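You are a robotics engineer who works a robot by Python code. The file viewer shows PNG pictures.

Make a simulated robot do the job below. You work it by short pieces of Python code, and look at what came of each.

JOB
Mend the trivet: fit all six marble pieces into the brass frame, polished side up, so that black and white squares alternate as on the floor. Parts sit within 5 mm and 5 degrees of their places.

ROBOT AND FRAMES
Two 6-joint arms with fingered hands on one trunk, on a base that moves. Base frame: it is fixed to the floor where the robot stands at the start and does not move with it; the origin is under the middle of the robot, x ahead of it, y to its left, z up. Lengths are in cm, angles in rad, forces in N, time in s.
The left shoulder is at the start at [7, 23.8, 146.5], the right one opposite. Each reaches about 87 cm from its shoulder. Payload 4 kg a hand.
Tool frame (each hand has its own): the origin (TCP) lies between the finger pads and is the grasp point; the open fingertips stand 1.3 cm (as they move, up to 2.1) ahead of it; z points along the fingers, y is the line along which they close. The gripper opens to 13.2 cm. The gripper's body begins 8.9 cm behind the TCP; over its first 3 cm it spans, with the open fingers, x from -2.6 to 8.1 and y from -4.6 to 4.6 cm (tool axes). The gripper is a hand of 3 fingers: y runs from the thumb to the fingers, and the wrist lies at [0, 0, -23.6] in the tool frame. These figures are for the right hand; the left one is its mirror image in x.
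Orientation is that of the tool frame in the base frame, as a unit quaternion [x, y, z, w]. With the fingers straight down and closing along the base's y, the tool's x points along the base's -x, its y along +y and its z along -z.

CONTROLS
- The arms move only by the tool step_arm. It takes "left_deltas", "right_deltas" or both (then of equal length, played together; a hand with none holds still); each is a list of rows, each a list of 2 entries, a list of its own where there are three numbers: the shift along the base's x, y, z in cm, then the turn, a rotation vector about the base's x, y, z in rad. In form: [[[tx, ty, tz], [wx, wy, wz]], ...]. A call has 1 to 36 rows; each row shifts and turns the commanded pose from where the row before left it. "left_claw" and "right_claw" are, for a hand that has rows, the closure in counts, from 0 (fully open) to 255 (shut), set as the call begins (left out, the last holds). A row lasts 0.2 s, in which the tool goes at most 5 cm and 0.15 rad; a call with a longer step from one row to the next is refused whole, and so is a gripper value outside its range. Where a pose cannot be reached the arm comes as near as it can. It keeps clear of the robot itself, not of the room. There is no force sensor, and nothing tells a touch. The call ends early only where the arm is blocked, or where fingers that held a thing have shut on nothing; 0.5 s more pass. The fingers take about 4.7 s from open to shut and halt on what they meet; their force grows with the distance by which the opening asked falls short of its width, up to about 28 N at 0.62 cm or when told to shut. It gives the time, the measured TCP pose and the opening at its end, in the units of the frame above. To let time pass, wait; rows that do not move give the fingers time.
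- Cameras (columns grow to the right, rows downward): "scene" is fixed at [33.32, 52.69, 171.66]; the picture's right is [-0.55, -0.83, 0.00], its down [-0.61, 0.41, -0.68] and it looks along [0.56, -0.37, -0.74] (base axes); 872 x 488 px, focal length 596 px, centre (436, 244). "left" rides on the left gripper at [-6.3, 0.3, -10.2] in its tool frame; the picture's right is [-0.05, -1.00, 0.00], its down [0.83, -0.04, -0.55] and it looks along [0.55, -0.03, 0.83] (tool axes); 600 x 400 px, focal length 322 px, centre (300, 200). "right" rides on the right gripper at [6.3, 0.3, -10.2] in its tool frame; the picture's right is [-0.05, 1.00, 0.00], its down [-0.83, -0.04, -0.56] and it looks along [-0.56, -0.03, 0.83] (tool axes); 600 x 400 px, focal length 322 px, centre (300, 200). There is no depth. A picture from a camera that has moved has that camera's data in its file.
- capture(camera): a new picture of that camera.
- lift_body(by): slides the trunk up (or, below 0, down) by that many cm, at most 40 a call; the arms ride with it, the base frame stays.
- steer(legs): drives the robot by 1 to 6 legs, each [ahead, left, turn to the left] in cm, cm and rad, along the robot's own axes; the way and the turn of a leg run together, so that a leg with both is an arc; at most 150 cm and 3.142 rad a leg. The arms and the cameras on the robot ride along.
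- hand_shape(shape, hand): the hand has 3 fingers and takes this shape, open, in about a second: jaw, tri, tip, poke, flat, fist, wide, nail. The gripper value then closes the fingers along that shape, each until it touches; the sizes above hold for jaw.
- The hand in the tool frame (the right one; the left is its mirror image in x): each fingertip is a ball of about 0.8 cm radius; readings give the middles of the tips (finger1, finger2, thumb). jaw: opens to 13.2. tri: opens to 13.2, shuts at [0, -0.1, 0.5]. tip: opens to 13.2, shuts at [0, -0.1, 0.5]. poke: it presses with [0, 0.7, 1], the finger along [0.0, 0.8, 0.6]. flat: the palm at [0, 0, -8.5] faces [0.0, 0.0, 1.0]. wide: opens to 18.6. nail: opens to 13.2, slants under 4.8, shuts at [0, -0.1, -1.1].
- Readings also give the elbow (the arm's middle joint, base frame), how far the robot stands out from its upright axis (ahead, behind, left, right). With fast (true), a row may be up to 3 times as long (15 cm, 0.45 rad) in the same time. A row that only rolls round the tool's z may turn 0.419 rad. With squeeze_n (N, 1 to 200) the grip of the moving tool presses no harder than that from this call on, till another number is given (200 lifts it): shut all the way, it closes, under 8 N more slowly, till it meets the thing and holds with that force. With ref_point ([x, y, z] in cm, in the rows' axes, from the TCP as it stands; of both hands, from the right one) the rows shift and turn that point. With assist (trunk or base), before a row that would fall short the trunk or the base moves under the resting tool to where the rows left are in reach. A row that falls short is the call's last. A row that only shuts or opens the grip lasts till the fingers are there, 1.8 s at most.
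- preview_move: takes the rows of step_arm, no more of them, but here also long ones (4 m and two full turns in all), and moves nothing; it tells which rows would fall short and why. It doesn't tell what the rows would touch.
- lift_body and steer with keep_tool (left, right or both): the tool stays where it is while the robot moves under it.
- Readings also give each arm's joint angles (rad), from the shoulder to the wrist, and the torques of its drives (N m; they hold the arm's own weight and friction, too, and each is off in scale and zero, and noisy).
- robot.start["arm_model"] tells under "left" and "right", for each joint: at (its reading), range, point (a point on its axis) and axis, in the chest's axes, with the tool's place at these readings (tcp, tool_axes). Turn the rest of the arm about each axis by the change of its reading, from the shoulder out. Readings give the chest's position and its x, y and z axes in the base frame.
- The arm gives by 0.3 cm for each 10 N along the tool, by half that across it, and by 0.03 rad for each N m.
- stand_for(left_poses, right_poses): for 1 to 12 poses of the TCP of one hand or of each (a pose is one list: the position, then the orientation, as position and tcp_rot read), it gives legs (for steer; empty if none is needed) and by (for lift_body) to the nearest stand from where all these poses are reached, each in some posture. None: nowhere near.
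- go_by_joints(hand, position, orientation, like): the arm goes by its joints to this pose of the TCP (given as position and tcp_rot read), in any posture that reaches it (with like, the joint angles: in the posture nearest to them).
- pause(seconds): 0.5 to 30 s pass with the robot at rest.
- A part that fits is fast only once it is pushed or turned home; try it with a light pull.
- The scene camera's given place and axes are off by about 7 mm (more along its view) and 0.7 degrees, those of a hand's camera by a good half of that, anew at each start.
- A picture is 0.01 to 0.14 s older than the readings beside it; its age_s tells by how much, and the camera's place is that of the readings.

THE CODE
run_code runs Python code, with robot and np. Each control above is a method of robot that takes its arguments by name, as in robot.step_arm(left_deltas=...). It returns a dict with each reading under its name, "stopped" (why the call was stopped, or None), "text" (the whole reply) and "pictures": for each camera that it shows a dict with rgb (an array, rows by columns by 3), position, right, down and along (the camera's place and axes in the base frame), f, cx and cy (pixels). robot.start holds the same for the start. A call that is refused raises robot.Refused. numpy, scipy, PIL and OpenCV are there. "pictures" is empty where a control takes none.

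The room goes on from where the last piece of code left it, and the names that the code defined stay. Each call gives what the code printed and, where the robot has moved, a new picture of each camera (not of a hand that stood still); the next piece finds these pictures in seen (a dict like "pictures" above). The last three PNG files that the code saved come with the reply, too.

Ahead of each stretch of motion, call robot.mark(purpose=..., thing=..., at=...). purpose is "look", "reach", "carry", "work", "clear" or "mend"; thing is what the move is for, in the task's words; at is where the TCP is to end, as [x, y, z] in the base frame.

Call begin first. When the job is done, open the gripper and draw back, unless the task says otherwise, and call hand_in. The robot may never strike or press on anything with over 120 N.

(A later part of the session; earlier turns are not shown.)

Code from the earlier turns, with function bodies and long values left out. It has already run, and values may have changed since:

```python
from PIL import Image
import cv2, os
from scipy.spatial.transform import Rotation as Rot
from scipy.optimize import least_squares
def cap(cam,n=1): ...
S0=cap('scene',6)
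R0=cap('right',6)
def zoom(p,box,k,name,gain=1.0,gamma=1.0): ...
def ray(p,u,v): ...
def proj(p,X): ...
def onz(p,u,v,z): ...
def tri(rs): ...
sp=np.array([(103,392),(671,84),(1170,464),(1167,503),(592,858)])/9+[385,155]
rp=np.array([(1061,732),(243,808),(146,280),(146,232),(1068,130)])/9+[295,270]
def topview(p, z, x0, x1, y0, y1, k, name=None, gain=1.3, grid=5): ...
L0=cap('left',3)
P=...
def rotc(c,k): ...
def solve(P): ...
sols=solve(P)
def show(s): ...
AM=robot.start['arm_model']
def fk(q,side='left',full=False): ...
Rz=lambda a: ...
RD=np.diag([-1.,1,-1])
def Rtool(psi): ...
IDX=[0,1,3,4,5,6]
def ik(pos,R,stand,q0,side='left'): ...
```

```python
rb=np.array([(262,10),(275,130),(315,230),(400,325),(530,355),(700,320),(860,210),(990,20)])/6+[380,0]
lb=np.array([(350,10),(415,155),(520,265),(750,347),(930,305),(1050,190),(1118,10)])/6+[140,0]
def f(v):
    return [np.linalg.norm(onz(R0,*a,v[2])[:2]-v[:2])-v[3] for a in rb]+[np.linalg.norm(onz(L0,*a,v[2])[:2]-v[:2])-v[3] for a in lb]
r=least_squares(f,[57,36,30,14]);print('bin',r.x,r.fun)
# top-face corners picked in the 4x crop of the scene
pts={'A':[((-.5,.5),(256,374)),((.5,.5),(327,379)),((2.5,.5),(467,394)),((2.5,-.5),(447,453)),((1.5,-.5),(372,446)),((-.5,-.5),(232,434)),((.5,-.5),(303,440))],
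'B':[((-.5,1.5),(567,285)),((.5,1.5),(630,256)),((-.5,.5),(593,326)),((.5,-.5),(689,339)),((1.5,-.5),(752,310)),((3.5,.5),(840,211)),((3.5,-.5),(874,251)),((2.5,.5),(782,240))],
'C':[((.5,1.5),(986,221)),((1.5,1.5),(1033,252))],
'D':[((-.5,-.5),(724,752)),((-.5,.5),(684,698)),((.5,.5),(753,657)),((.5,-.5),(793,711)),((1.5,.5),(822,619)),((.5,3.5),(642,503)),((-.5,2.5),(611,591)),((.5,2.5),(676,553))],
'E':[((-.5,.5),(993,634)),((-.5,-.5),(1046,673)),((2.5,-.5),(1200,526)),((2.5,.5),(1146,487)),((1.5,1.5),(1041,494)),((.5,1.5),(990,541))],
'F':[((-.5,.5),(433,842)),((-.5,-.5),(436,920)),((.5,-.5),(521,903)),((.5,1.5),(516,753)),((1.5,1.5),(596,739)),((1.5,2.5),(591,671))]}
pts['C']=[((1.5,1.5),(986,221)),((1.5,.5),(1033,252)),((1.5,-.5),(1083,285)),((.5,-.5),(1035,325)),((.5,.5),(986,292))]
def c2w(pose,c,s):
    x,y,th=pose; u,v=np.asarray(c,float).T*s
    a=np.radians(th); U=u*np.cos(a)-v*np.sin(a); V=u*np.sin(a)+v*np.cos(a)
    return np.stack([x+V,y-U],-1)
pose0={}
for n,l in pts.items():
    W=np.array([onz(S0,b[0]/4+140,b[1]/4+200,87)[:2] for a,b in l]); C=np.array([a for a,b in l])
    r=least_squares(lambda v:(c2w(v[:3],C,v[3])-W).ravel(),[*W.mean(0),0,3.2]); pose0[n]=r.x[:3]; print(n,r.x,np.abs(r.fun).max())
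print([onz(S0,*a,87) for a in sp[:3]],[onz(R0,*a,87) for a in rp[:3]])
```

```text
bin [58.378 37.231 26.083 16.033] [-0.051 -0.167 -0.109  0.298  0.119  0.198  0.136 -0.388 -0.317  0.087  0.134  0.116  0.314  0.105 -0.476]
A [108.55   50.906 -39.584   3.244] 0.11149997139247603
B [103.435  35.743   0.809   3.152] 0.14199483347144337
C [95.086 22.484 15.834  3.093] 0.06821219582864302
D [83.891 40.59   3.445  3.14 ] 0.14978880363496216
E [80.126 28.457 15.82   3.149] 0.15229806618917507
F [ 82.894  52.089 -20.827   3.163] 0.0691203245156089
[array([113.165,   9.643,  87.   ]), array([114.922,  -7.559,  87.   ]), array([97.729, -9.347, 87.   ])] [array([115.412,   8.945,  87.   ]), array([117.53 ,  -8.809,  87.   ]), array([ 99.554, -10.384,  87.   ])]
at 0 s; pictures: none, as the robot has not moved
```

```python
s=3.17
FR=np.array([106.0,0.0,5.9])
sol=sols[0]
def target_pose(n,FR,s,sol=sol):
    k,a,b=sol[n][:3]; return np.r_[c2w(FR,(a-2,b-2),s),FR[2]+90*k]
wrap=lambda a:(a+180)%360-180
# grip cell (piece coords) and hand yaw at placing (relative to the frame)
G={'A':((1.1,0),-90),'B':((2.2,0),-180),'D':((0,1.25),-90),'F':((1,1.1),-180),'E':((1,.5),0),'C':((1,.9),-90)}
T={}
for n,(c,ps) in G.items():
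    tp=target_pose(n,FR,s); ps+=FR[2]; turn=wrap(tp[2]-pose0[n][2])
    T[n]=(c2w(pose0[n],c,s),ps-turn,c2w(tp,c,s),ps); print(n,T[n])
def foot(x,y,h):
    pts=[]
    for sx,sy in[(1,1),(-1,1),(-1,-1),(1,-1)]: pts.append([sx*18.5,sy*17.5])
    pts=np.array(pts); pts=np.concatenate([np.linspace(pts[i],pts[(i+1)%4],20) for i in range(4)])
    W=pts@Rz(h)[:2,:2].T+[x,y]; return 77-(W[:,0].max()+5), np.linalg.norm(W-[58.4,37.2],axis=1).min()-5-16
for st in [(50,-5,0,132),(47,-4,-0.26,134),(45,-4,-0.5,136),(45,-4,-0.75,138)]:
    print(st,foot(*st[:3]))
    for n,(a,pa,b,pb) in T.items():
        o=[]
        for xy,ps in((a,pa),(b,pb)):
            for z in(87.3,93):
                q,e=ik([*xy,z],Rtool(ps),st,[.7,0,0,1,0,-1.7,np.clip(1.58+np.radians(ps)-st[2],-2.9,2.9)]); o.append('%.2f %.2f %.2f %.2f e%.1f'%(q[1],q[3],q[5],q[6],e))
        print(' ',n,' | '.join(o))
```

```text
A (array([106.328,  48.218]), np.float64(-129.5839989023116), array([112.013,   3.49 ]), np.float64(-84.1))
B (array([103.533,  28.77 ]), np.float64(-89.19105480611253), array([101.564,   5.915]), np.float64(-174.1))
D (array([87.847, 40.828]), np.float64(-176.55532034082395), array([99.938, -3.017]), np.float64(-84.1))
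F (array([85.026, 47.886]), np.float64(-200.82736821076665), array([106.315,   0.033]), np.float64(-174.1))
E (array([82.515, 25.839]), np.float64(105.81957574025873), array([106.489,  -4.73 ]), np.float64(5.9))
C (array([98.695, 20.212]), np.float64(-164.16589748405377), array([112.665,  -2.817]), np.float64(-84.1))
(50, -5, 0, 132) (np.float64(3.5), np.float64(3.702669565383207))
  A 0.54 0.72 -1.56 -1.09 e0.0 | 0.58 0.90 -1.72 -1.04 e0.0 | -0.27 0.76 -1.60 0.30 e0.0 | -0.29 0.93 -1.77 0.28 e0.0
  B 0.25 1.40 -1.84 -0.03 e0.0 | 0.28 1.51 -2.00 -0.00 e0.0 | -0.34 1.46 -1.85 -1.43 e0.0 | -0.37 1.57 -2.00 -1.47 e0.0
  D 0.95 1.82 -1.55 -1.31 e0.0 | 1.17 1.92 -1.52 -1.19 e0.0 | -0.40 1.28 -1.83 0.24 e3.8 | -0.40 1.38 -2.00 0.24 e4.6
  F 1.31 1.72 -1.19 -1.78 e0.0 | 1.57 1.76 -1.15 -1.72 e1.5 | -0.39 1.11 -1.72 -1.30 e0.0 | -0.40 1.21 -1.88 -1.32 e0.6
  E -0.14 2.24 -2.00 3.00 e7.4 | -0.22 2.40 -2.01 3.00 e6.7 | -0.40 0.87 -1.66 1.93 e1.9 | -0.40 0.99 -1.83 1.92 e2.8
  C 0.05 1.67 -1.95 -1.29 e0.0 | 0.07 1.81 -2.01 -1.27 e2.2 | -0.35 0.34 -1.40 0.44 e0.0 | -0.38 0.67 -1.65 0.40 e0.0
(47, -4, -0.26, 134) (np.float64(2.6228757463987904), np.float64(4.251944347857108))
  A 0.85 0.81 -1.47 -0.98 e0.0 | 0.94 0.98 -1.59 -0.89 e0.0 | 0.00 0.97 -1.66 0.36 e0.0 | 0.01 1.12 -1.82 0.36 e0.0
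  B 0.63 1.47 -1.70 0.22 e0.0 | 0.71 1.59 -1.82 0.29 e0.0 | -0.00 1.56 -1.87 -1.21 e0.0 | -0.00 1.69 -2.01 -1.21 e0.6
  D 1.57 1.74 -0.88 -1.03 e2.3 | 1.57 1.75 -1.15 -1.05 e4.9 | -0.25 1.49 -1.83 0.38 e0.0 | -0.27 1.60 -1.99 0.35 e0.0
  F 1.57 1.48 -0.86 -1.83 e4.4 | 1.57 1.44 -1.16 -1.85 e7.1 | -0.10 1.25 -1.77 -1.18 e0.0 | -0.11 1.38 -1.93 -1.19 e0.0
  E 1.90 1.82 -0.34 3.00 e9.9 | 2.06 1.79 -0.46 3.00 e12.1 | -0.19 1.13 -1.72 2.01 e0.0 | -0.21 1.27 -1.88 2.00 e0.0
  C 0.45 1.74 -1.82 -0.96 e0.0 | 0.52 1.85 -1.96 -0.89 e0.0 | -0.10 0.75 -1.56 0.44 e0.0 | -0.11 0.93 -1.74 0.43 e0.0
(45, -4, -0.5, 136) (np.float64(2.374775679454558), np.float64(4.092534088357414))
  A 1.11 0.73 -1.24 -0.97 e0.0 | 1.33 0.94 -1.21 -0.85 e0.0 | 0.32 1.14 -1.66 0.47 e0.0 | 0.35 1.28 -1.82 0.50 e0.0
  B 1.08 1.49 -1.30 0.44 e0.0 | 1.42 1.62 -1.13 0.57 e0.0 | 0.38 1.66 -1.78 -0.93 e0.0 | 0.44 1.78 -1.93 -0.87 e0.0
  D 1.57 1.43 -0.70 -1.35 e6.3 | 1.57 1.34 -1.05 -1.40 e9.6 | 0.10 1.61 -1.83 0.61 e0.0 | 0.12 1.74 -2.00 0.62 e0.0
  F 1.47 1.13 -0.78 -2.37 e6.6 | 1.52 0.95 -1.07 -2.54 e9.6 | 0.23 1.39 -1.76 -1.01 e0.0 | 0.26 1.52 -1.92 -0.98 e0.0
  E 1.51 1.64 -0.48 3.00 e11.0 | 1.67 1.58 -0.69 3.00 e14.0 | 0.12 1.30 -1.74 2.14 e0.0 | 0.13 1.44 -1.91 2.16 e0.0
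  C 0.95 1.77 -1.43 -0.63 e0.0 | 1.22 1.90 -1.35 -0.48 e0.0 | 0.19 0.99 -1.62 0.50 e0.0 | 0.21 1.15 -1.79 0.52 e0.0
(45, -4, -0.75, 138) (np.float64(1.53507762542597), np.float64(0.7806631680735663))
  A 1.22 0.59 -0.98 -1.16 e0.0 | 1.46 0.71 -0.93 -1.27 e1.0 | 0.70 1.33 -1.54 0.70 e0.0 | 0.81 1.47 -1.64 0.78 e0.0
  B 1.57 1.36 -0.63 0.33 e2.5 | 1.57 1.26 -0.94 0.28 e5.8 | 0.88 1.77 -1.42 -0.56 e0.0 | 1.13 1.91 -1.38 -0.41 e0.0
  D 1.24 1.05 -0.81 -1.95 e8.1 | 1.29 0.85 -1.12 -2.13 e11.2 | 0.52 1.76 -1.68 0.95 e0.0 | 0.62 1.90 -1.79 1.05 e0.0
  F 1.11 0.79 -0.93 -2.77 e6.9 | 1.15 0.60 -1.22 -2.87 e9.5 | 0.64 1.56 -1.60 -0.72 e0.0 | 0.74 1.70 -1.70 -0.63 e0.0
  E 1.19 1.43 -0.62 3.00 e12.2 | 1.33 1.35 -0.88 3.00 e15.6 | 0.49 1.50 -1.66 2.39 e0.0 | 0.57 1.64 -1.80 2.46 e0.0
  C 1.57 1.72 -0.67 -0.30 e2.5 | 1.57 1.74 -0.98 -0.33 e5.9 | 0.54 1.24 -1.59 0.68 e0.0 | 0.61 1.39 -1.73 0.75 e0.0
at 0 s; pictures: none, as the robot has not moved
```

```python
def quick(pos,stand):
    x,y,h,z=stand; w=Rz(h).T@(np.array([pos[0],pos[1],pos[2]+23.7])-[x,y,z])-[6.55,23.68,.08]
    d=np.linalg.norm(w); L=31.87
    if d>2*L: return None
    q3=2*np.arccos(d/2/L); a=L*(1+np.cos(q3))
    if abs(w[1])>a: return None
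    q1=np.arcsin(w[1]/a); q0=np.arctan2(w[0],-w[2])-np.arctan2(L*np.sin(q3),a*np.cos(q1))
    e=L*np.array([np.cos(q1)*np.sin(q0),np.sin(q1),-np.cos(q1)*np.cos(q0)]); fa=(w-e)/L
    return q0,q1,q3,np.arccos(-fa[2]),Rz(h)@(e+[6.55,23.68,0])+[x,y,z]
def ok(pos,st):
    r=quick(pos,st); return r is not None and -0.34<r[1]<1.2 and r[2]>0.45 and r[3]<1.96
for st in [(50,-5,0),(48.5,-4.5,-.1),(48,-4,-.15),(47,-3.5,-.2),(46.5,-3.5,-.26),(45.5,-3.5,-.33)]:
    print(st,np.round(foot(*st),1))
    for n,(a,pa,b,pb) in T.items():
        o=[]
        for xy in(a,b):
            zs=[z for z in range(120,160) if ok([*xy,87.3],(*st,z))]; o.append((zs[0],zs[-1]) if zs else None)
        print('  ',n,o,end='')
    print()
print(quick([106.3,48.2,87.3],(47,-4,-.26,134)))
```

```text
(50, -5, 0) [3.5 3.7]
   A [(120, 133), (120, 134)]   B [(125, 150), (127, 151)]   D [(120, 159), None]   F [(130, 157), (139, 143)]   E [(127, 159), None]   C [(129, 156), None]
(48.5, -4.5, -0.1) [3.3 4. ]
   A [(120, 134), (120, 136)]   B [(124, 151), (126, 152)]   D [(129, 159), (143, 150)]   F [(135, 158), (121, 144)]   E [(120, 159), (134, 141)]   C [(128, 157), (120, 129)]
(48, -4, -0.15) [3.1 3.8]
   A [(120, 136), (120, 137)]   B [(124, 151), (127, 153)]   D [(132, 159), (137, 151)]   F [(137, 158), (122, 145)]   E [(121, 159), (122, 142)]   C [(128, 157), (120, 131)]
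(47, -3.5, -0.2) [3.4 3.7]
   A [(120, 136), (120, 138)]   B [(123, 152), (127, 153)]   D [(134, 159), (126, 151)]   F [(139, 158), (122, 145)]   E [(125, 159), (120, 142)]   C [(128, 157), (120, 131)]
(46.5, -3.5, -0.26) [3.1 3.9]
   A [(120, 137), (120, 139)]   B [(121, 152), (128, 154)]   D [(137, 159), (126, 152)]   F [(141, 158), (123, 147)]   E [(130, 159), (121, 144)]   C [(127, 158), (120, 134)]
(45.5, -3.5, -0.33) [3.3 4.2]
   A [(120, 136), (120, 141)]   B [(120, 152), (128, 155)]   D [(140, 159), (127, 153)]   F [(142, 158), (124, 148)]   E [(133, 159), (122, 145)]   C [(124, 158), (120, 136)]
(np.float64(0.5854922980793583), np.float64(0.8115486316535842), np.float64(0.6140982992713021), np.float64(1.419750755652114), array([ 77.076,  36.424, 115.716]))
at 0 s; pictures: none, as the robot has not moved
```

```python
x0,y0,h0=robot.start['robot x, y, heading']
th=-0.245-h0; a,l=12,-2
M=np.array([[np.sin(th)/th,-(1-np.cos(th))/th],[(1-np.cos(th))/th,np.sin(th)/th]])
p1=np.array([x0,y0])+Rz(h0)[:2,:2]@M@[a,l]
d=Rz(h0+th)[:2,:2].T@(np.array([46.5,-3.8])-p1)
print(p1,d)
robot.mark(purpose='reach',thing='marble pieces on the tray',at=[103.7,11,105.3])
last=robot.steer(legs=[[a,l,th],[float(d[0]),float(d[1]),0]])
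print(last['text'])
```

```text
[11.995 -3.257] [33.606  7.843]
t: 4.1
left_position: [103.19, 10.12, 105.32]
left_tcp_rot: [0.124, 0.992, -0.001, 0.001]
left_finger_gap: 13.2
left_shape: jaw
left_fingertips: [[-1.22, 7.38, 0.51], [1.15, 7.36, 0.47], [-0.08, -7.53, 0.4]]
left_joint angles: [0.387, 0.122, 0.0, 1.634, 0.127, -2.016, 1.58]
left_joint torques: [13.8, 2.82, -0.56, 6.44, 0.08, -0.11, -0.1]
left_elbow: [74.01, 17.26, 118.11]
right_position: [103.04, -29.08, 112.73]
right_tcp_rot: [0.124, 0.992, -0.001, -0.001]
right_finger_gap: 13.17
right_shape: jaw
right_fingertips: [[1.26, 7.41, 0.51], [-1.24, 7.35, 0.57], [-0.02, -7.48, 0.42]]
right_joint angles: [0.792, -0.288, 0.0, 1.166, -0.22, -1.969, -1.449]
right_joint torques: [15.75, -4.05, 1.5, 6.32, -0.03, -0.13, 0.02]
right_elbow: [72.71, -26.01, 127.11]
trunk travel left (down, up): [-91.1, 2.9]
robot x, y, heading: [45.85, -3.95, -0.251]
stands out: [65.6, 25.6, 36.2, 30.5]
chest position: [46.58, -4.16, 146.41]
chest axes: [[0.9695, -0.2449, -0.0037], [0.2449, 0.9695, -0.0006], [0.0037, -0.0003, 1.0]]
at 4 s; pictures: scene, right, left
```

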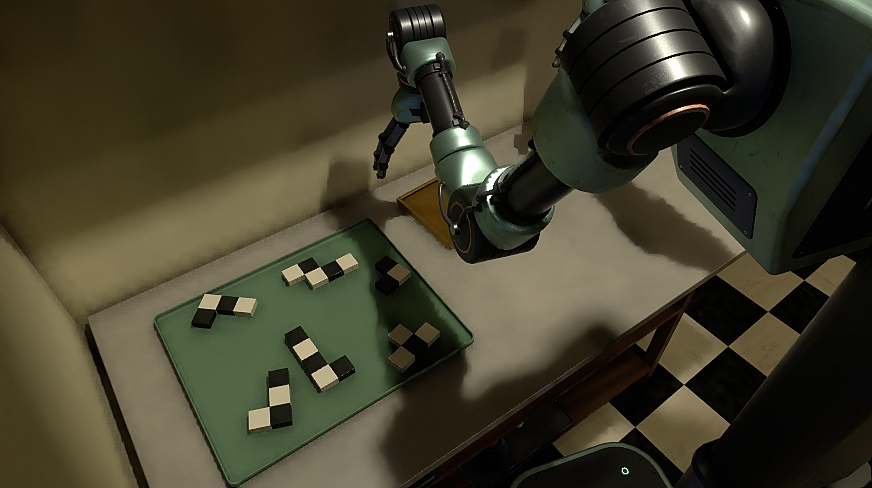

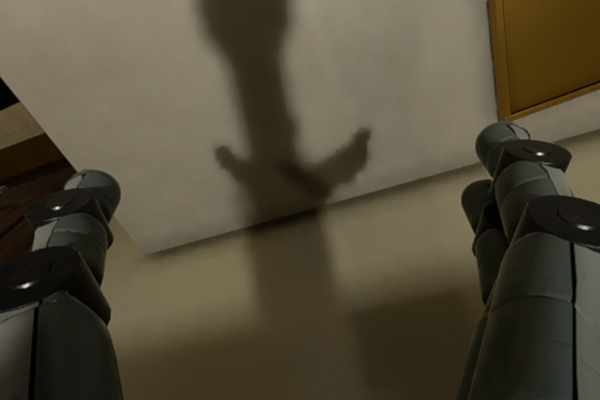

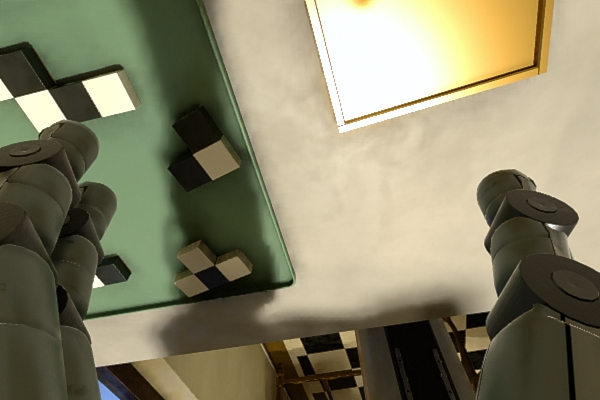

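```python
V={}
def keep(name,cam='left',n=4):
    p=cap(cam,n); p['cam']=cam
    if cam!='scene':
        p['tp']=np.array(last[cam+'_position']); p['tR']=Rot.from_quat(last[cam+'_tcp_rot']).as_matrix()
        p['tips']=np.array(last[cam+'_fingertips']); p['q']=np.array(last[cam+'_joint angles'])
    p['rd']={k:v for k,v in last.items() if k not in('pictures','text')}
    V[name]=p; return p
def psi_of(R): return np.degrees(np.arctan2(-R[0,1],R[1,1]))
def state():
    R=Rot.from_quat(last['left_tcp_rot']).as_matrix()
    print('t',last['t'],'stop',last['stopped'],'pos',last['left_position'],'psi %.2f'%psi_of(R),'z',R[:,2],'gap',last['left_finger_gap'],'\n tips',last['left_fingertips'],'\n q',last['left_joint angles'],'tau',last['left_joint torques'],'\n chest',last['chest position'],'elbow',last['left_elbow'])
def ease(n):
    t=np.linspace(0,1,n+1); w=np.minimum(1,np.minimum(np.arange(n)+.6,n-np.arange(n)-.4)/2.2); return w/w.sum()
def rows_for(d,dpsi=0,vmax=3.5,wmax=0.14,w=None):
    d=np.array(d,float); w=np.array([0,0,np.radians(dpsi)]) if w is None else np.array(w); n=1
    while ease(n).max()*np.linalg.norm(d)>vmax or ease(n).max()*np.linalg.norm(w)>wmax: n+=1
    return [[(d*e).tolist(),(w*e).tolist()] for e in ease(n)]
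def go(rows,**k):
    global last
    last=robot.step_arm(left_deltas=rows,**k); state(); return last
keep('l1'); keep('r1','right'); keep('s1','scene')
rows=rows_for([1.0,22,0],-62)
print(robot.preview_move(left_deltas=rows+rows_for([2.1,16,0],-53))['text'])
```

```text
every row is in reach
left fingertips at the last pose, as now bent (base frame): [[111.2, 42.5, 105.0], [112.7, 44.4, 105.0], [100.4, 52.8, 105.1]]
at 4 s; pictures: scene
```

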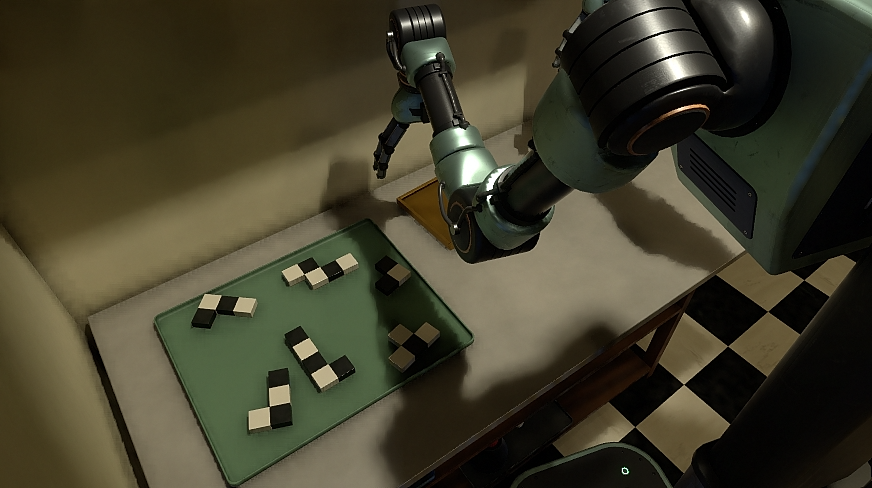

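```python
robot.mark(purpose='reach',thing='marble piece (L with a white corner)',at=[106.3,48.2,87.3])
go(rows_for([1.4,17,0],-54))
keep('l2');
```

```text
t 7.0 stop None pos [104.44, 27.14, 105.44] psi -67.98 z [-0.002 -0.006 -1.   ] gap 13.2 
 tips [[-1.22, 7.38, 0.51], [1.15, 7.36, 0.47], [-0.08, -7.53, 0.4]] 
 q [0.309, 0.621, 0.0, 1.55, 0.621, -1.859, 0.62] tau [11.72, 8.2, -0.38, 5.68, 0.04, -0.11, -0.1] 
 chest [46.47, -4.03, 146.44] elbow [73.9, 32.63, 122.73]
at 7 s; pictures: scene, left
```

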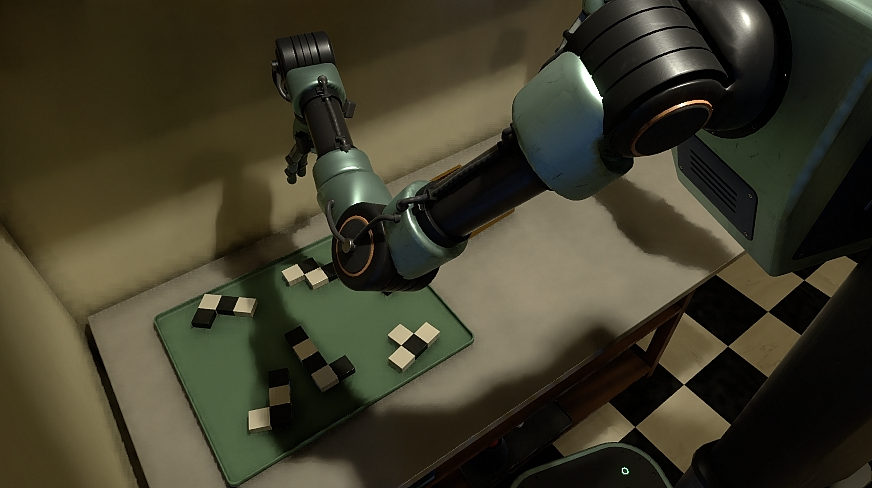

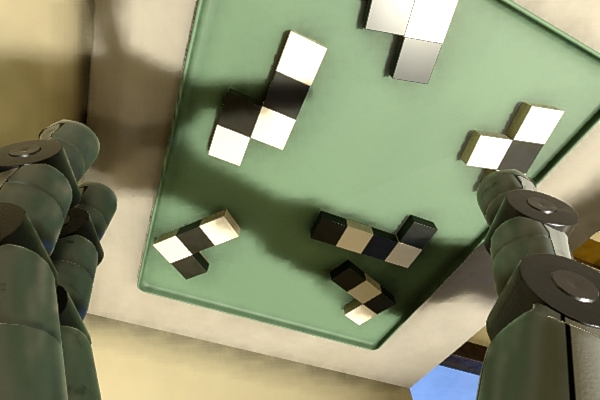

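```python
go(rows_for([2.0,21,0],-61.5),left_claw=145)
keep('l3');
```

```text
t 9.6 stop None pos [106.59, 48.07, 105.53] psi -129.59 z [-0.004 -0.002 -1.   ] gap 5.69 
 tips [[-1.15, 3.59, 0.54], [1.24, 3.69, 0.51], [-0.04, -3.69, 0.5]] 
 q [0.463, 0.908, 0.0, 0.948, 0.784, -1.614, -0.922] tau [11.75, 12.08, -0.55, 5.26, -0.02, 0.04, -0.1] 
 chest [46.48, -4.09, 146.43] elbow [76.0, 39.03, 130.53]
at 10 s; pictures: scene, left
```

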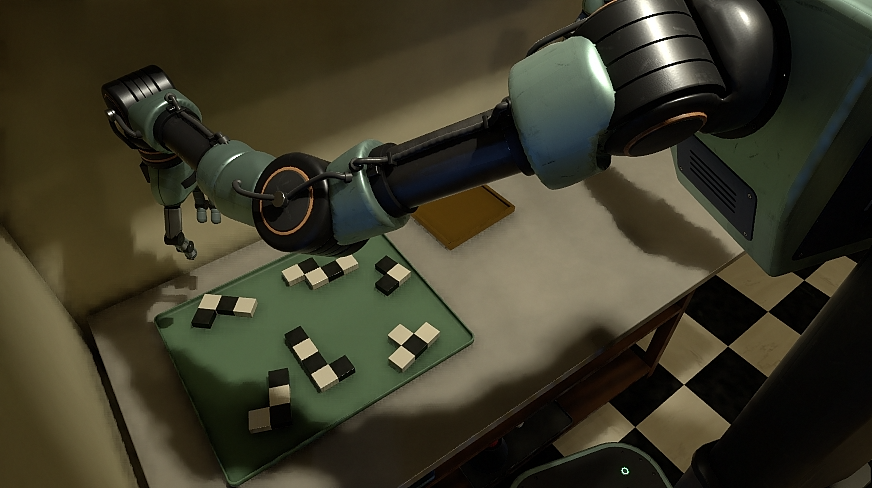

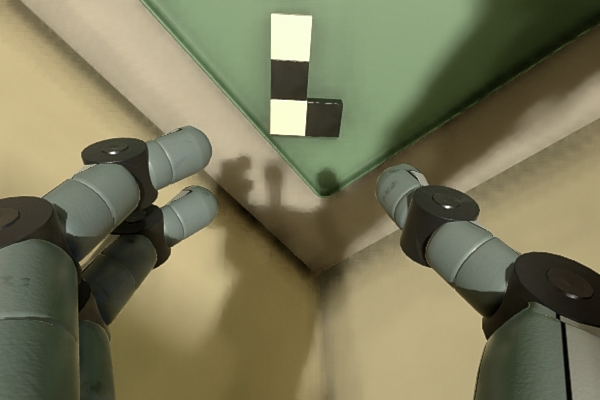

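```python
keep('s3','scene')
last=robot.lift_body(by=-12); state()
keep('l4'); keep('r4','right'); keep('s4','scene')
zoom(V['l4'],(100,0,500,300),3,'a.png',1.2,0.8);
```

```text
t 11.6 stop None pos [106.66, 48.14, 93.57] psi -129.59 z [-0.004 -0.002 -1.   ] gap 5.69 
 tips [[-1.15, 3.59, 0.54], [1.24, 3.69, 0.51], [-0.04, -3.69, 0.5]] 
 q [0.463, 0.908, 0.0, 0.951, 0.784, -1.614, -0.918] tau [11.48, 11.44, -0.34, 5.06, 0.07, 0.05, -0.09] 
 chest [46.55, -4.02, 134.48] elbow [75.78, 38.77, 118.23]
at 12 s; pictures: scene, right, left, a.png
```

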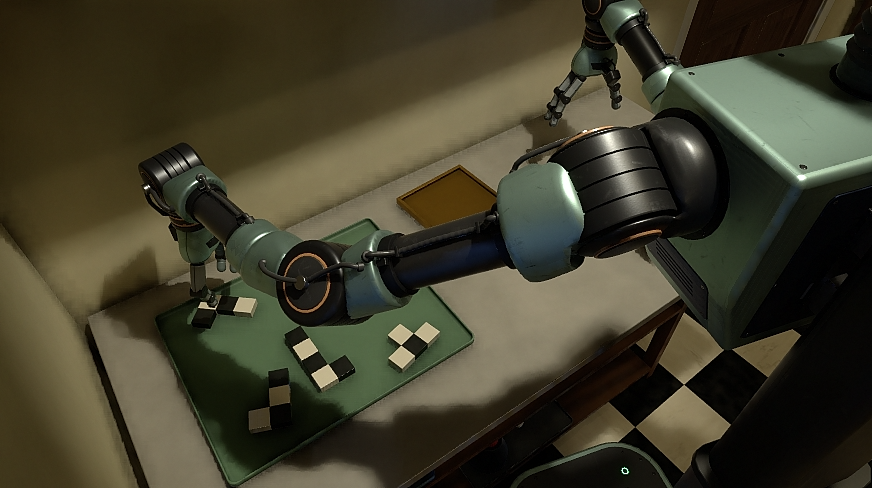

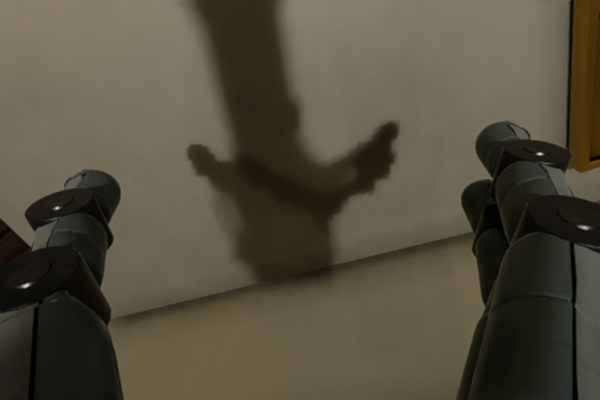

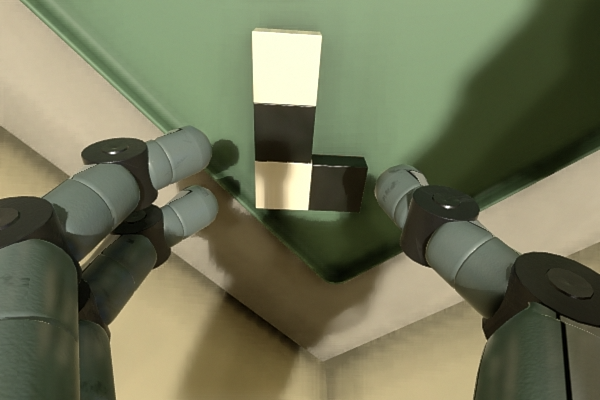

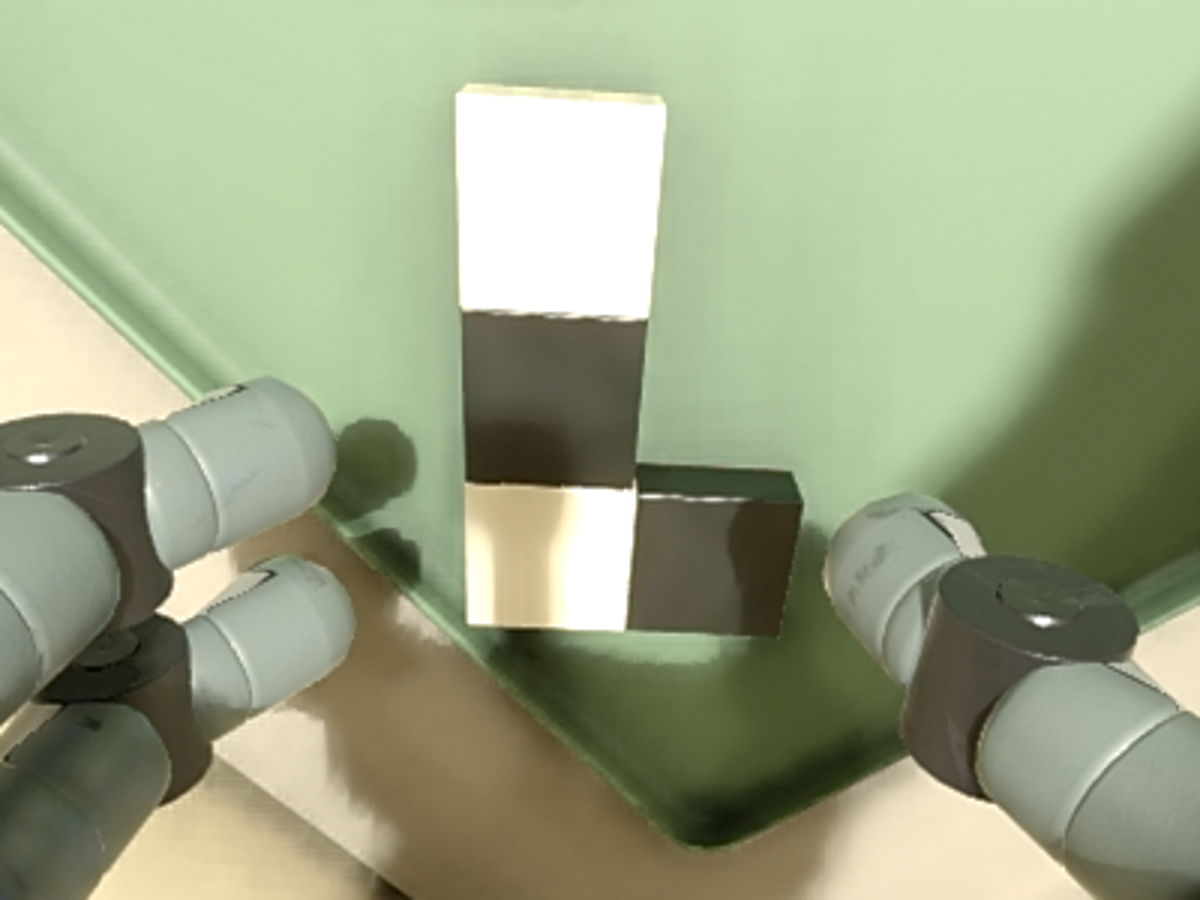

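```python
from scipy.ndimage import map_coordinates, gaussian_filter1d
S0['cam']='scene';R0['cam']='right';V['s0']=S0;V['r0']=R0
R0['tp']=np.array(robot.start['right_position']);R0['tR']=Rot.from_quat(robot.start['right_tcp_rot']).as_matrix()
for k in ['l1','l2','l3','l4']:
    p=V[k]; Rc=np.array([p['right'],p['down'],p['along']]).T
    print(k,p['tR'].T@(p['position']-p['tp']),(p['tR'].T@Rc).T.ravel())
zoom(V['l1'],(0,0,600,330),2.5,'a.png',1.0,0.7);
zoom(V['l2'],(120,0,600,340),3,'b.png',1.0,0.7);
zoom(V['l3'],(140,0,440,260),4,'c.png',1.0,0.8);
```

```text
l1 [ -6.381   0.297 -10.206] [-0.052 -0.999  0.001  0.83  -0.044 -0.556  0.555 -0.028  0.831]
l2 [ -6.274   0.357 -10.29 ] [-0.05  -0.999  0.002  0.831 -0.042 -0.555  0.554 -0.026  0.832]
l3 [ -6.095   0.204 -10.228] [-0.051 -0.999  0.001  0.831 -0.043 -0.555  0.554 -0.028  0.832]
l4 [ -6.224   0.284 -10.218] [-0.052 -0.999 -0.001  0.83  -0.043 -0.556  0.555 -0.03   0.831]
at 12 s; pictures: a.png, b.png, c.png
```

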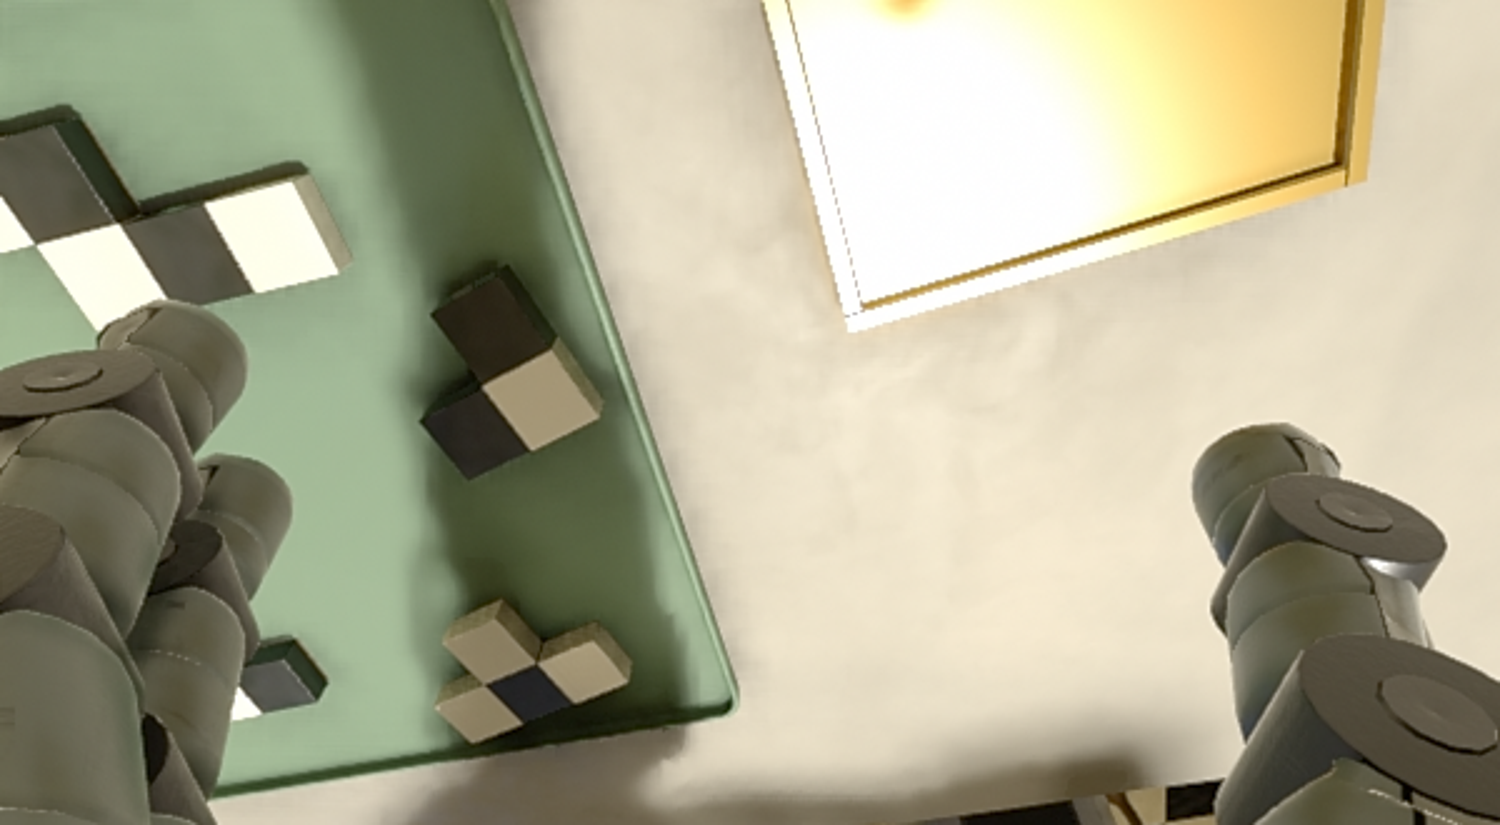

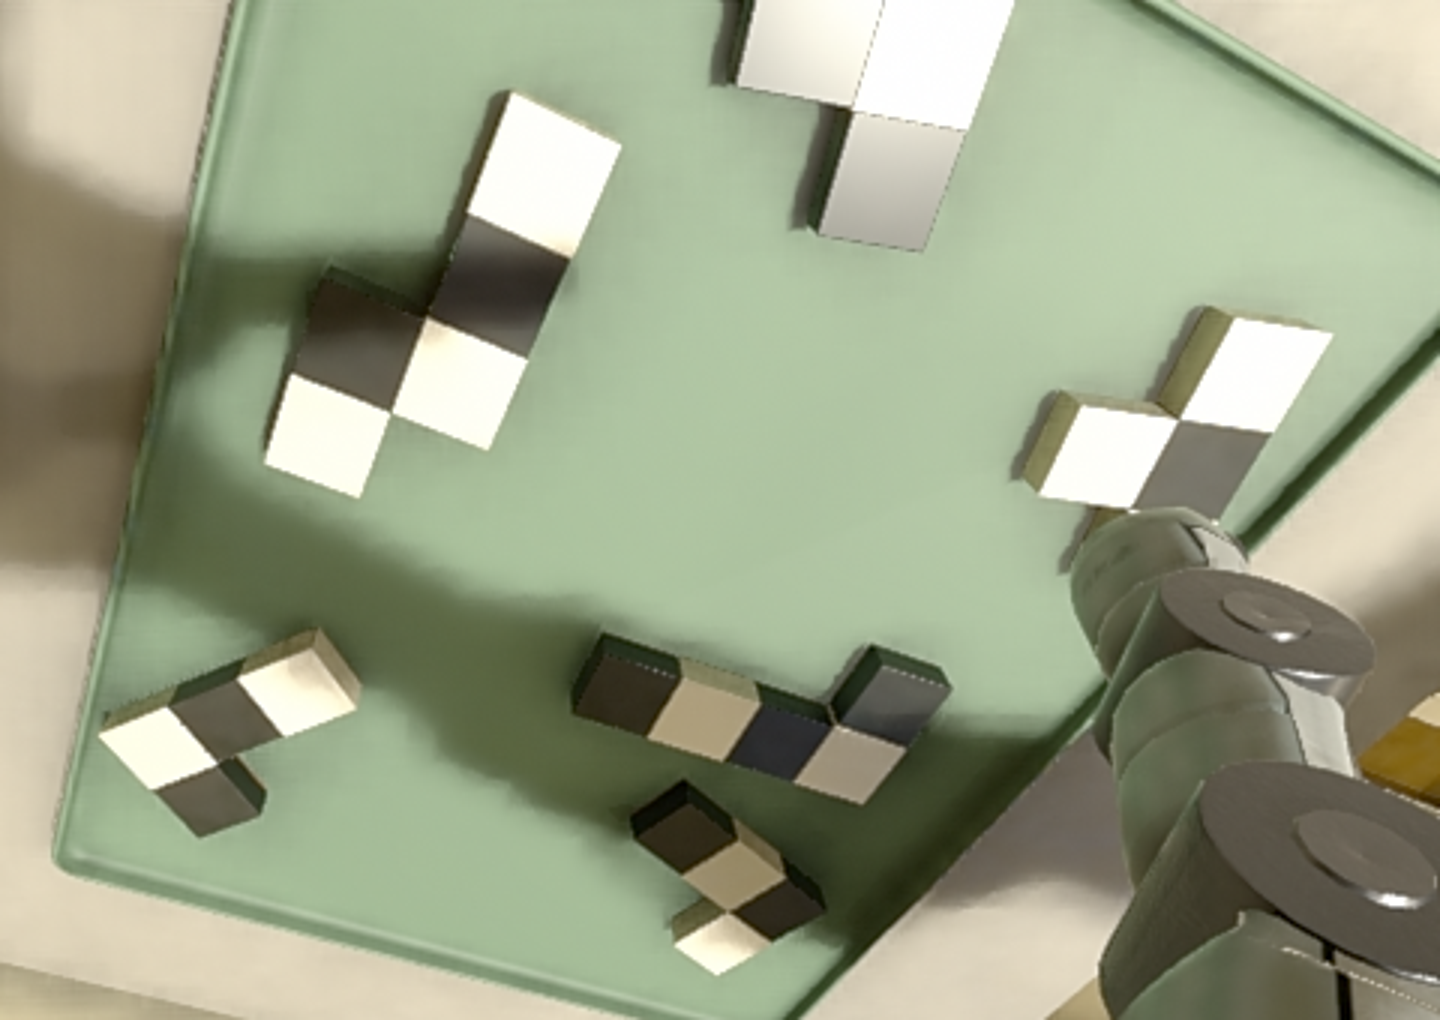

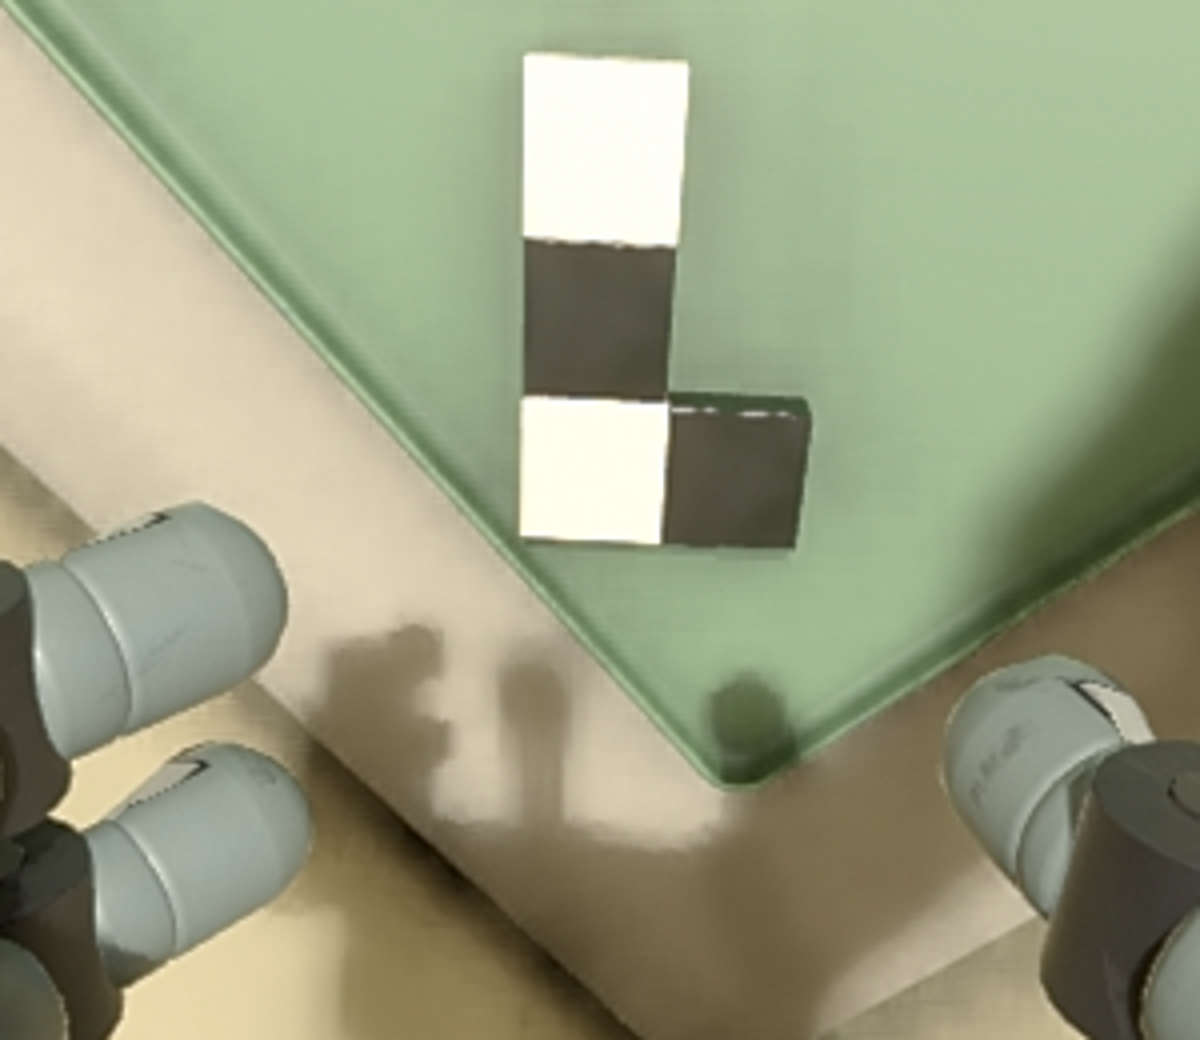

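```python
X={'s':np.array([3.15]),'g':np.array([0.03]),'T':np.array([1.3]),'zt':np.array([87.0]),
   'fr':np.array([106,0,5.9]),'Ho':np.array([8.7]),'Hi':np.array([8.05]),'zr':np.array([87.0]),'zf':np.array([86.3]),'zb':np.array([85.6]),
   'c_left':np.zeros(6),'c_right':np.zeros(6),'c_scene':np.zeros(6)}
for n in P: X['p'+n]=pose0[n].copy()
def camof(k,X):
    p=V[k]; R=np.array([p['right'],p['down'],p['along']]).T; c=X['c_'+p['cam']]
    if 'Ro' not in p:
        u,_,vt=np.linalg.svd(R); p['Ro']=u@vt
    R=p['Ro']; pos=p['position']+R@c[:3]; R=R@cv2.Rodrigues(c[3:])[0]
    if 'v_'+k in X: e=X['v_'+k]; pos=pos+e[:3]; R=cv2.Rodrigues(e[3:])[0]@R
    return dict(position=pos,right=R[:,0],down=R[:,1],along=R[:,2],R=R,f=p['f'],cx=p['cx'],cy=p['cy'],avg=p['avg'])
UV=np.array([[0,1,0],[-1,0,0],[0,0,1.]])   # (u,v,z)->base
def objT(o,X):
    # origin on the top face for pieces
    if o[:2]=='fr': q=X[o]; return Rz(np.radians(q[2]))@UV,np.array([q[0],q[1],0])
    q=X[o]
    if o[0]=='p': return Rz(np.radians(q[2]))@UV,np.array([q[0],q[1],X['zt'][0]])
    if o[0]=='f': return Rz(np.radians(q[2]))@UV,np.array([q[0],q[1],X['zf'][0]+X['T'][0]])
corn=[]
def addc(k,o,l,sc,off):
    for a,b in l: corn.append((k,o,a,np.array(b)/sc+off))
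for n,l in pts.items(): addc('s0','p'+n,l,4,[140,200])
addc('l1','pB',[((.5,.5),(36,245)),((1.5,.5),(121,224)),((2.5,.5),(204,203)),((3.5,.5),(293,181)),((3.5,-.5),(339,274)),((2.5,-.5),(253,293))],2.5,[0,0])
addc('l1','pC',[((.5,.5),(482,386)),((.5,-.5),(530,451)),((-.5,-.5),(468,480)),((1.5,-.5),(597,418))],2.5,[0,0])
addc('l1','pE',[((.5,.5),(486,686)),((1.5,.5),(536,665)),((-.5,-.5),(472,744)),((1.5,-.5),(572,704))],2.5,[0,0])
addc('l2','pB',[((.5,.5),(391,412)),((1.5,.5),(428,316)),((3.5,.5),(512,92)),((3.5,-.5),(622,146)),((-.5,.5),(359,497)),((-.5,1.5),(265,463)),((.5,-.5),(489,449))],3,[120,0])
addc('l2','pC',[((.5,.5),(854,110)),((.5,-.5),(966,130)),((-.5,-.5),(922,251))],3,[120,0])
addc('l2','pE',[((1.5,.5),(1178,419)),((2.5,-.5),(1333,334)),((1.5,-.5),(1272,432)),((.5,1.5),(1038,495))],3,[120,0])
addc('l2','pD',[((-.5,-.5),(862,803)),((-.5,.5),(794,781)),((-.5,1.5),(723,760)),((-.5,2.5),(648,736))],3,[120,0])
addc('l2','pF',[((-.5,-.5),(718,974)),((.5,.5),(729,912)),((.5,1.5),(682,876))],3,[120,0])
addc('l2','pA',[((-.5,.5),(100,737)),((-.5,-.5),(155,790)),((.5,-.5),(217,763)),((2.5,-.5),(353,706))],3,[120,0])
addc('l3','pA',[((2.5,.5),(525,55)),((2.5,-.5),(689,63)),((-.5,.5),(520,537)),((-.5,-1.5),(795,548)),((.5,-.5),(668,400))],4,[140,0])
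addc('l4','pA',[((2.5,.5),(457,94)),((2.5,-.5),(666,105)),((-.5,.5),(467,624)),((-.5,-1.5),(779,636)),((.5,-.5),(636,489))],3,[100,0])
addc('s0','fr',[((-1,1,'zr'),sp[0]),((1,1,'zr'),sp[1]),((1,-1,'zr'),sp[2]),((1,-1,'zb'),sp[3]),((-1,-1,'zb'),sp[4])],1,[0,0])
addc('r0','fr',[((-1,1,'zr'),rp[0]),((1,1,'zr'),rp[1]),((1,-1,'zr'),rp[2]),((1,-1,'zb'),rp[3]),((-1,-1,'zb'),rp[4])],1,[0,0])
addc('l1','fr',[((-1,-1,'zr'),(847,332)),((1,-1,'zr'),(1366,181))],2.5,[0,0])
def res_corn(X):
    C={k:camof(k,X) for k in set(c[0] for c in corn)}; r=[]
    for k,o,a,b in corn:
        R,t=objT(o,X)
        L=np.array([a[0]*X['Ho'][0],a[1]*X['Ho'][0],X[a[2]][0]]) if o=='fr' else np.array([a[0]*X['s'][0],a[1]*X['s'][0],0])
        r.append(proj(C[k],R@L+t)-b)
    return np.concatenate(r)/0.4
def prior(X,keys):
    r=[np.zeros(0)]
    for k in keys:
        if k=='c_scene': r.append(X[k]/np.array([.5,.5,.8,.01,.01,.01]))
        elif k[:2]=='c_': r.append(X[k]/np.array([.3,.3,.4,.006,.006,.006]))
        elif k[:2]=='v_': r.append(X[k]/np.array([SV]*3+[SR]*3))
    return np.concatenate(r)
SV,SR=0.05,0.001
def fit(X,keys,fun,loss='linear',verbose=True):
    sz=np.cumsum([0]+[len(X[k]) for k in keys])
    def un(v):
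        Y=dict(X)
        for i,k in enumerate(keys): Y[k]=v[sz[i]:sz[i+1]].copy()
        return Y
    def F(v):
        Y=un(v); r=fun(Y)
        if loss!='linear': r=np.sign(r)*np.sqrt(4*np.log1p(r*r/4))
        return np.r_[r,prior(Y,keys)]
    r=least_squares(F,np.concatenate([X[k] for k in keys]).astype(float),x_scale='jac',max_nfev=25,ftol=1e-5)
    sd=np.sqrt(np.abs(np.diag(np.linalg.pinv(r.jac.T@r.jac)))); Y=un(r.x)
    if verbose:
        print('rms',np.sqrt(np.mean(r.fun**2)),len(r.fun))
        for i,k in enumerate(keys): print(' ',k,np.array2string(Y[k],precision=4),'+-',sd[sz[i]:sz[i+1]])
    return Y
for k in ['l1','l2','l3','l4']: X['v_'+k]=np.zeros(6)
keys=['s','zt','fr','Ho','zr','zb','c_left','c_right','c_scene']+['p'+n for n in P]+['v_l1','v_l2','v_l3','v_l4']
X=fit(X,keys,res_corn)
```

```text
rms 0.9388752255951895 244
  s [3.1608] +- [0.011]
  zt [87.4566] +- [0.278]
  fr [107.032   -0.4218   5.9769] +- [0.105 0.108 0.186]
  Ho [8.7741] +- [0.034]
  zr [87.2129] +- [0.291]
  zb [85.92] +- [0.284]
  c_left [0.083  0.0901 0.5368 0.0023 0.0024 0.0035] +- [0.082 0.16  0.224 0.002 0.002 0.003]
  c_right [ 0.0163  0.1334 -0.253   0.0059  0.0062 -0.0004] +- [0.222 0.234 0.291 0.004 0.003 0.003]
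  c_scene [-0.3679 -0.0751  0.0874  0.0094 -0.0004 -0.0016] +- [0.291 0.292 0.366 0.002 0.002 0.002]
  pA [109.5197  50.7103 -39.7164] +- [0.079 0.085 0.193]
  pB [104.4812  35.5764   1.0817] +- [0.063 0.065 0.196]
  pC [96.1566 22.3107 15.7925] +- [0.082 0.079 0.321]
  pD [84.8426 40.4198  3.2684] +- [0.116 0.112 0.283]
  pE [81.0855 28.2671 15.9819] +- [0.122 0.116 0.279]
  pF [ 83.7566  51.9019 -20.538 ] +- [0.133 0.13  0.347]
  v_l1 [-0.0125 -0.0194  0.003   0.0003 -0.0002 -0.0001] +- [0.046 0.046 0.039 0.001 0.001 0.001]
  v_l2 [ 0.0218  0.0191  0.0132  0.0004  0.0007 -0.0009] +- [0.04  0.04  0.037 0.001 0.001 0.001]
  v_l3 [ 0.0016 -0.0234 -0.0296 -0.0004  0.0002  0.0003] +- [0.039 0.039 0.044 0.001 0.001 0.001]
  v_l4 [-0.0145  0.0206  0.0078 -0.0001  0.0003  0.0006] +- [0.038 0.039 0.04  0.001 0.001 0.001]
at 12 s; pictures: none, as the robot has not moved
```

```python
# nominal mount, averaged
Rm=np.mean([V[k]['tR'].T@V[k]['Ro'] for k in ['l1','l2','l3','l4']],0); u,_,vt=np.linalg.svd(Rm); Rm=u@vt
tm=np.array([-6.27,0.3,-10.23])
def camtool(X):
    c=X['c_left']; R=Rm@cv2.Rodrigues(c[3:])[0]
    return dict(position=tm+Rm@c[:3],right=R[:,0],down=R[:,1],along=R[:,2],R=R,f=321.9,cx=300,cy=200)
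def sphere_outline(C,c,r):
    d=c-C['position'];D=np.linalg.norm(d);d/=D;a=np.cross(d,[0,1,0]);a/=np.linalg.norm(a);b=np.cross(d,a)
    t=np.linspace(0,2*np.pi,60)[:,None];al=np.arcsin(r/D)
    return proj(C,C['position']+np.cos(al)*d+np.sin(al)*(np.cos(t)*a+np.sin(t)*b))
def overlay(p,box,k,name,ptsl,gain=1,gamma=.8):
    im=np.array(zoom(p,box,k,name,gain,gamma))
    for pp,col in ptsl:
        for q in pp: cv2.circle(im,tuple(np.round((np.array(q)-box[:2])*k-.5).astype(int).tolist()),1,col,-1)
    Image.fromarray(im).save(name)
C=camtool(X)
overlay(V['l4'],(70,110,490,280),4,'a.png',[(sphere_outline(C,t,.8),(255,0,0)) for t in V['l4']['tips']])
overlay(V['l2'],(0,100,600,270),3,'b.png',[(sphere_outline(C,t,.8),(255,0,0)) for t in V['l2']['tips']])
print(C)
```

```text
{'position': array([-5.902,  0.198, -9.834]), 'right': array([-0.05 , -0.999, -0.003]), 'down': array([ 0.832, -0.04 , -0.553]), 'along': array([ 0.553, -0.03 ,  0.833]), 'R': array([[-0.05 ,  0.832,  0.553],
       [-0.999, -0.04 , -0.03 ],
       [-0.003, -0.553,  0.833]]), 'f': 321.9, 'cx': 300, 'cy': 200}
at 12 s; pictures: a.png, b.png
```

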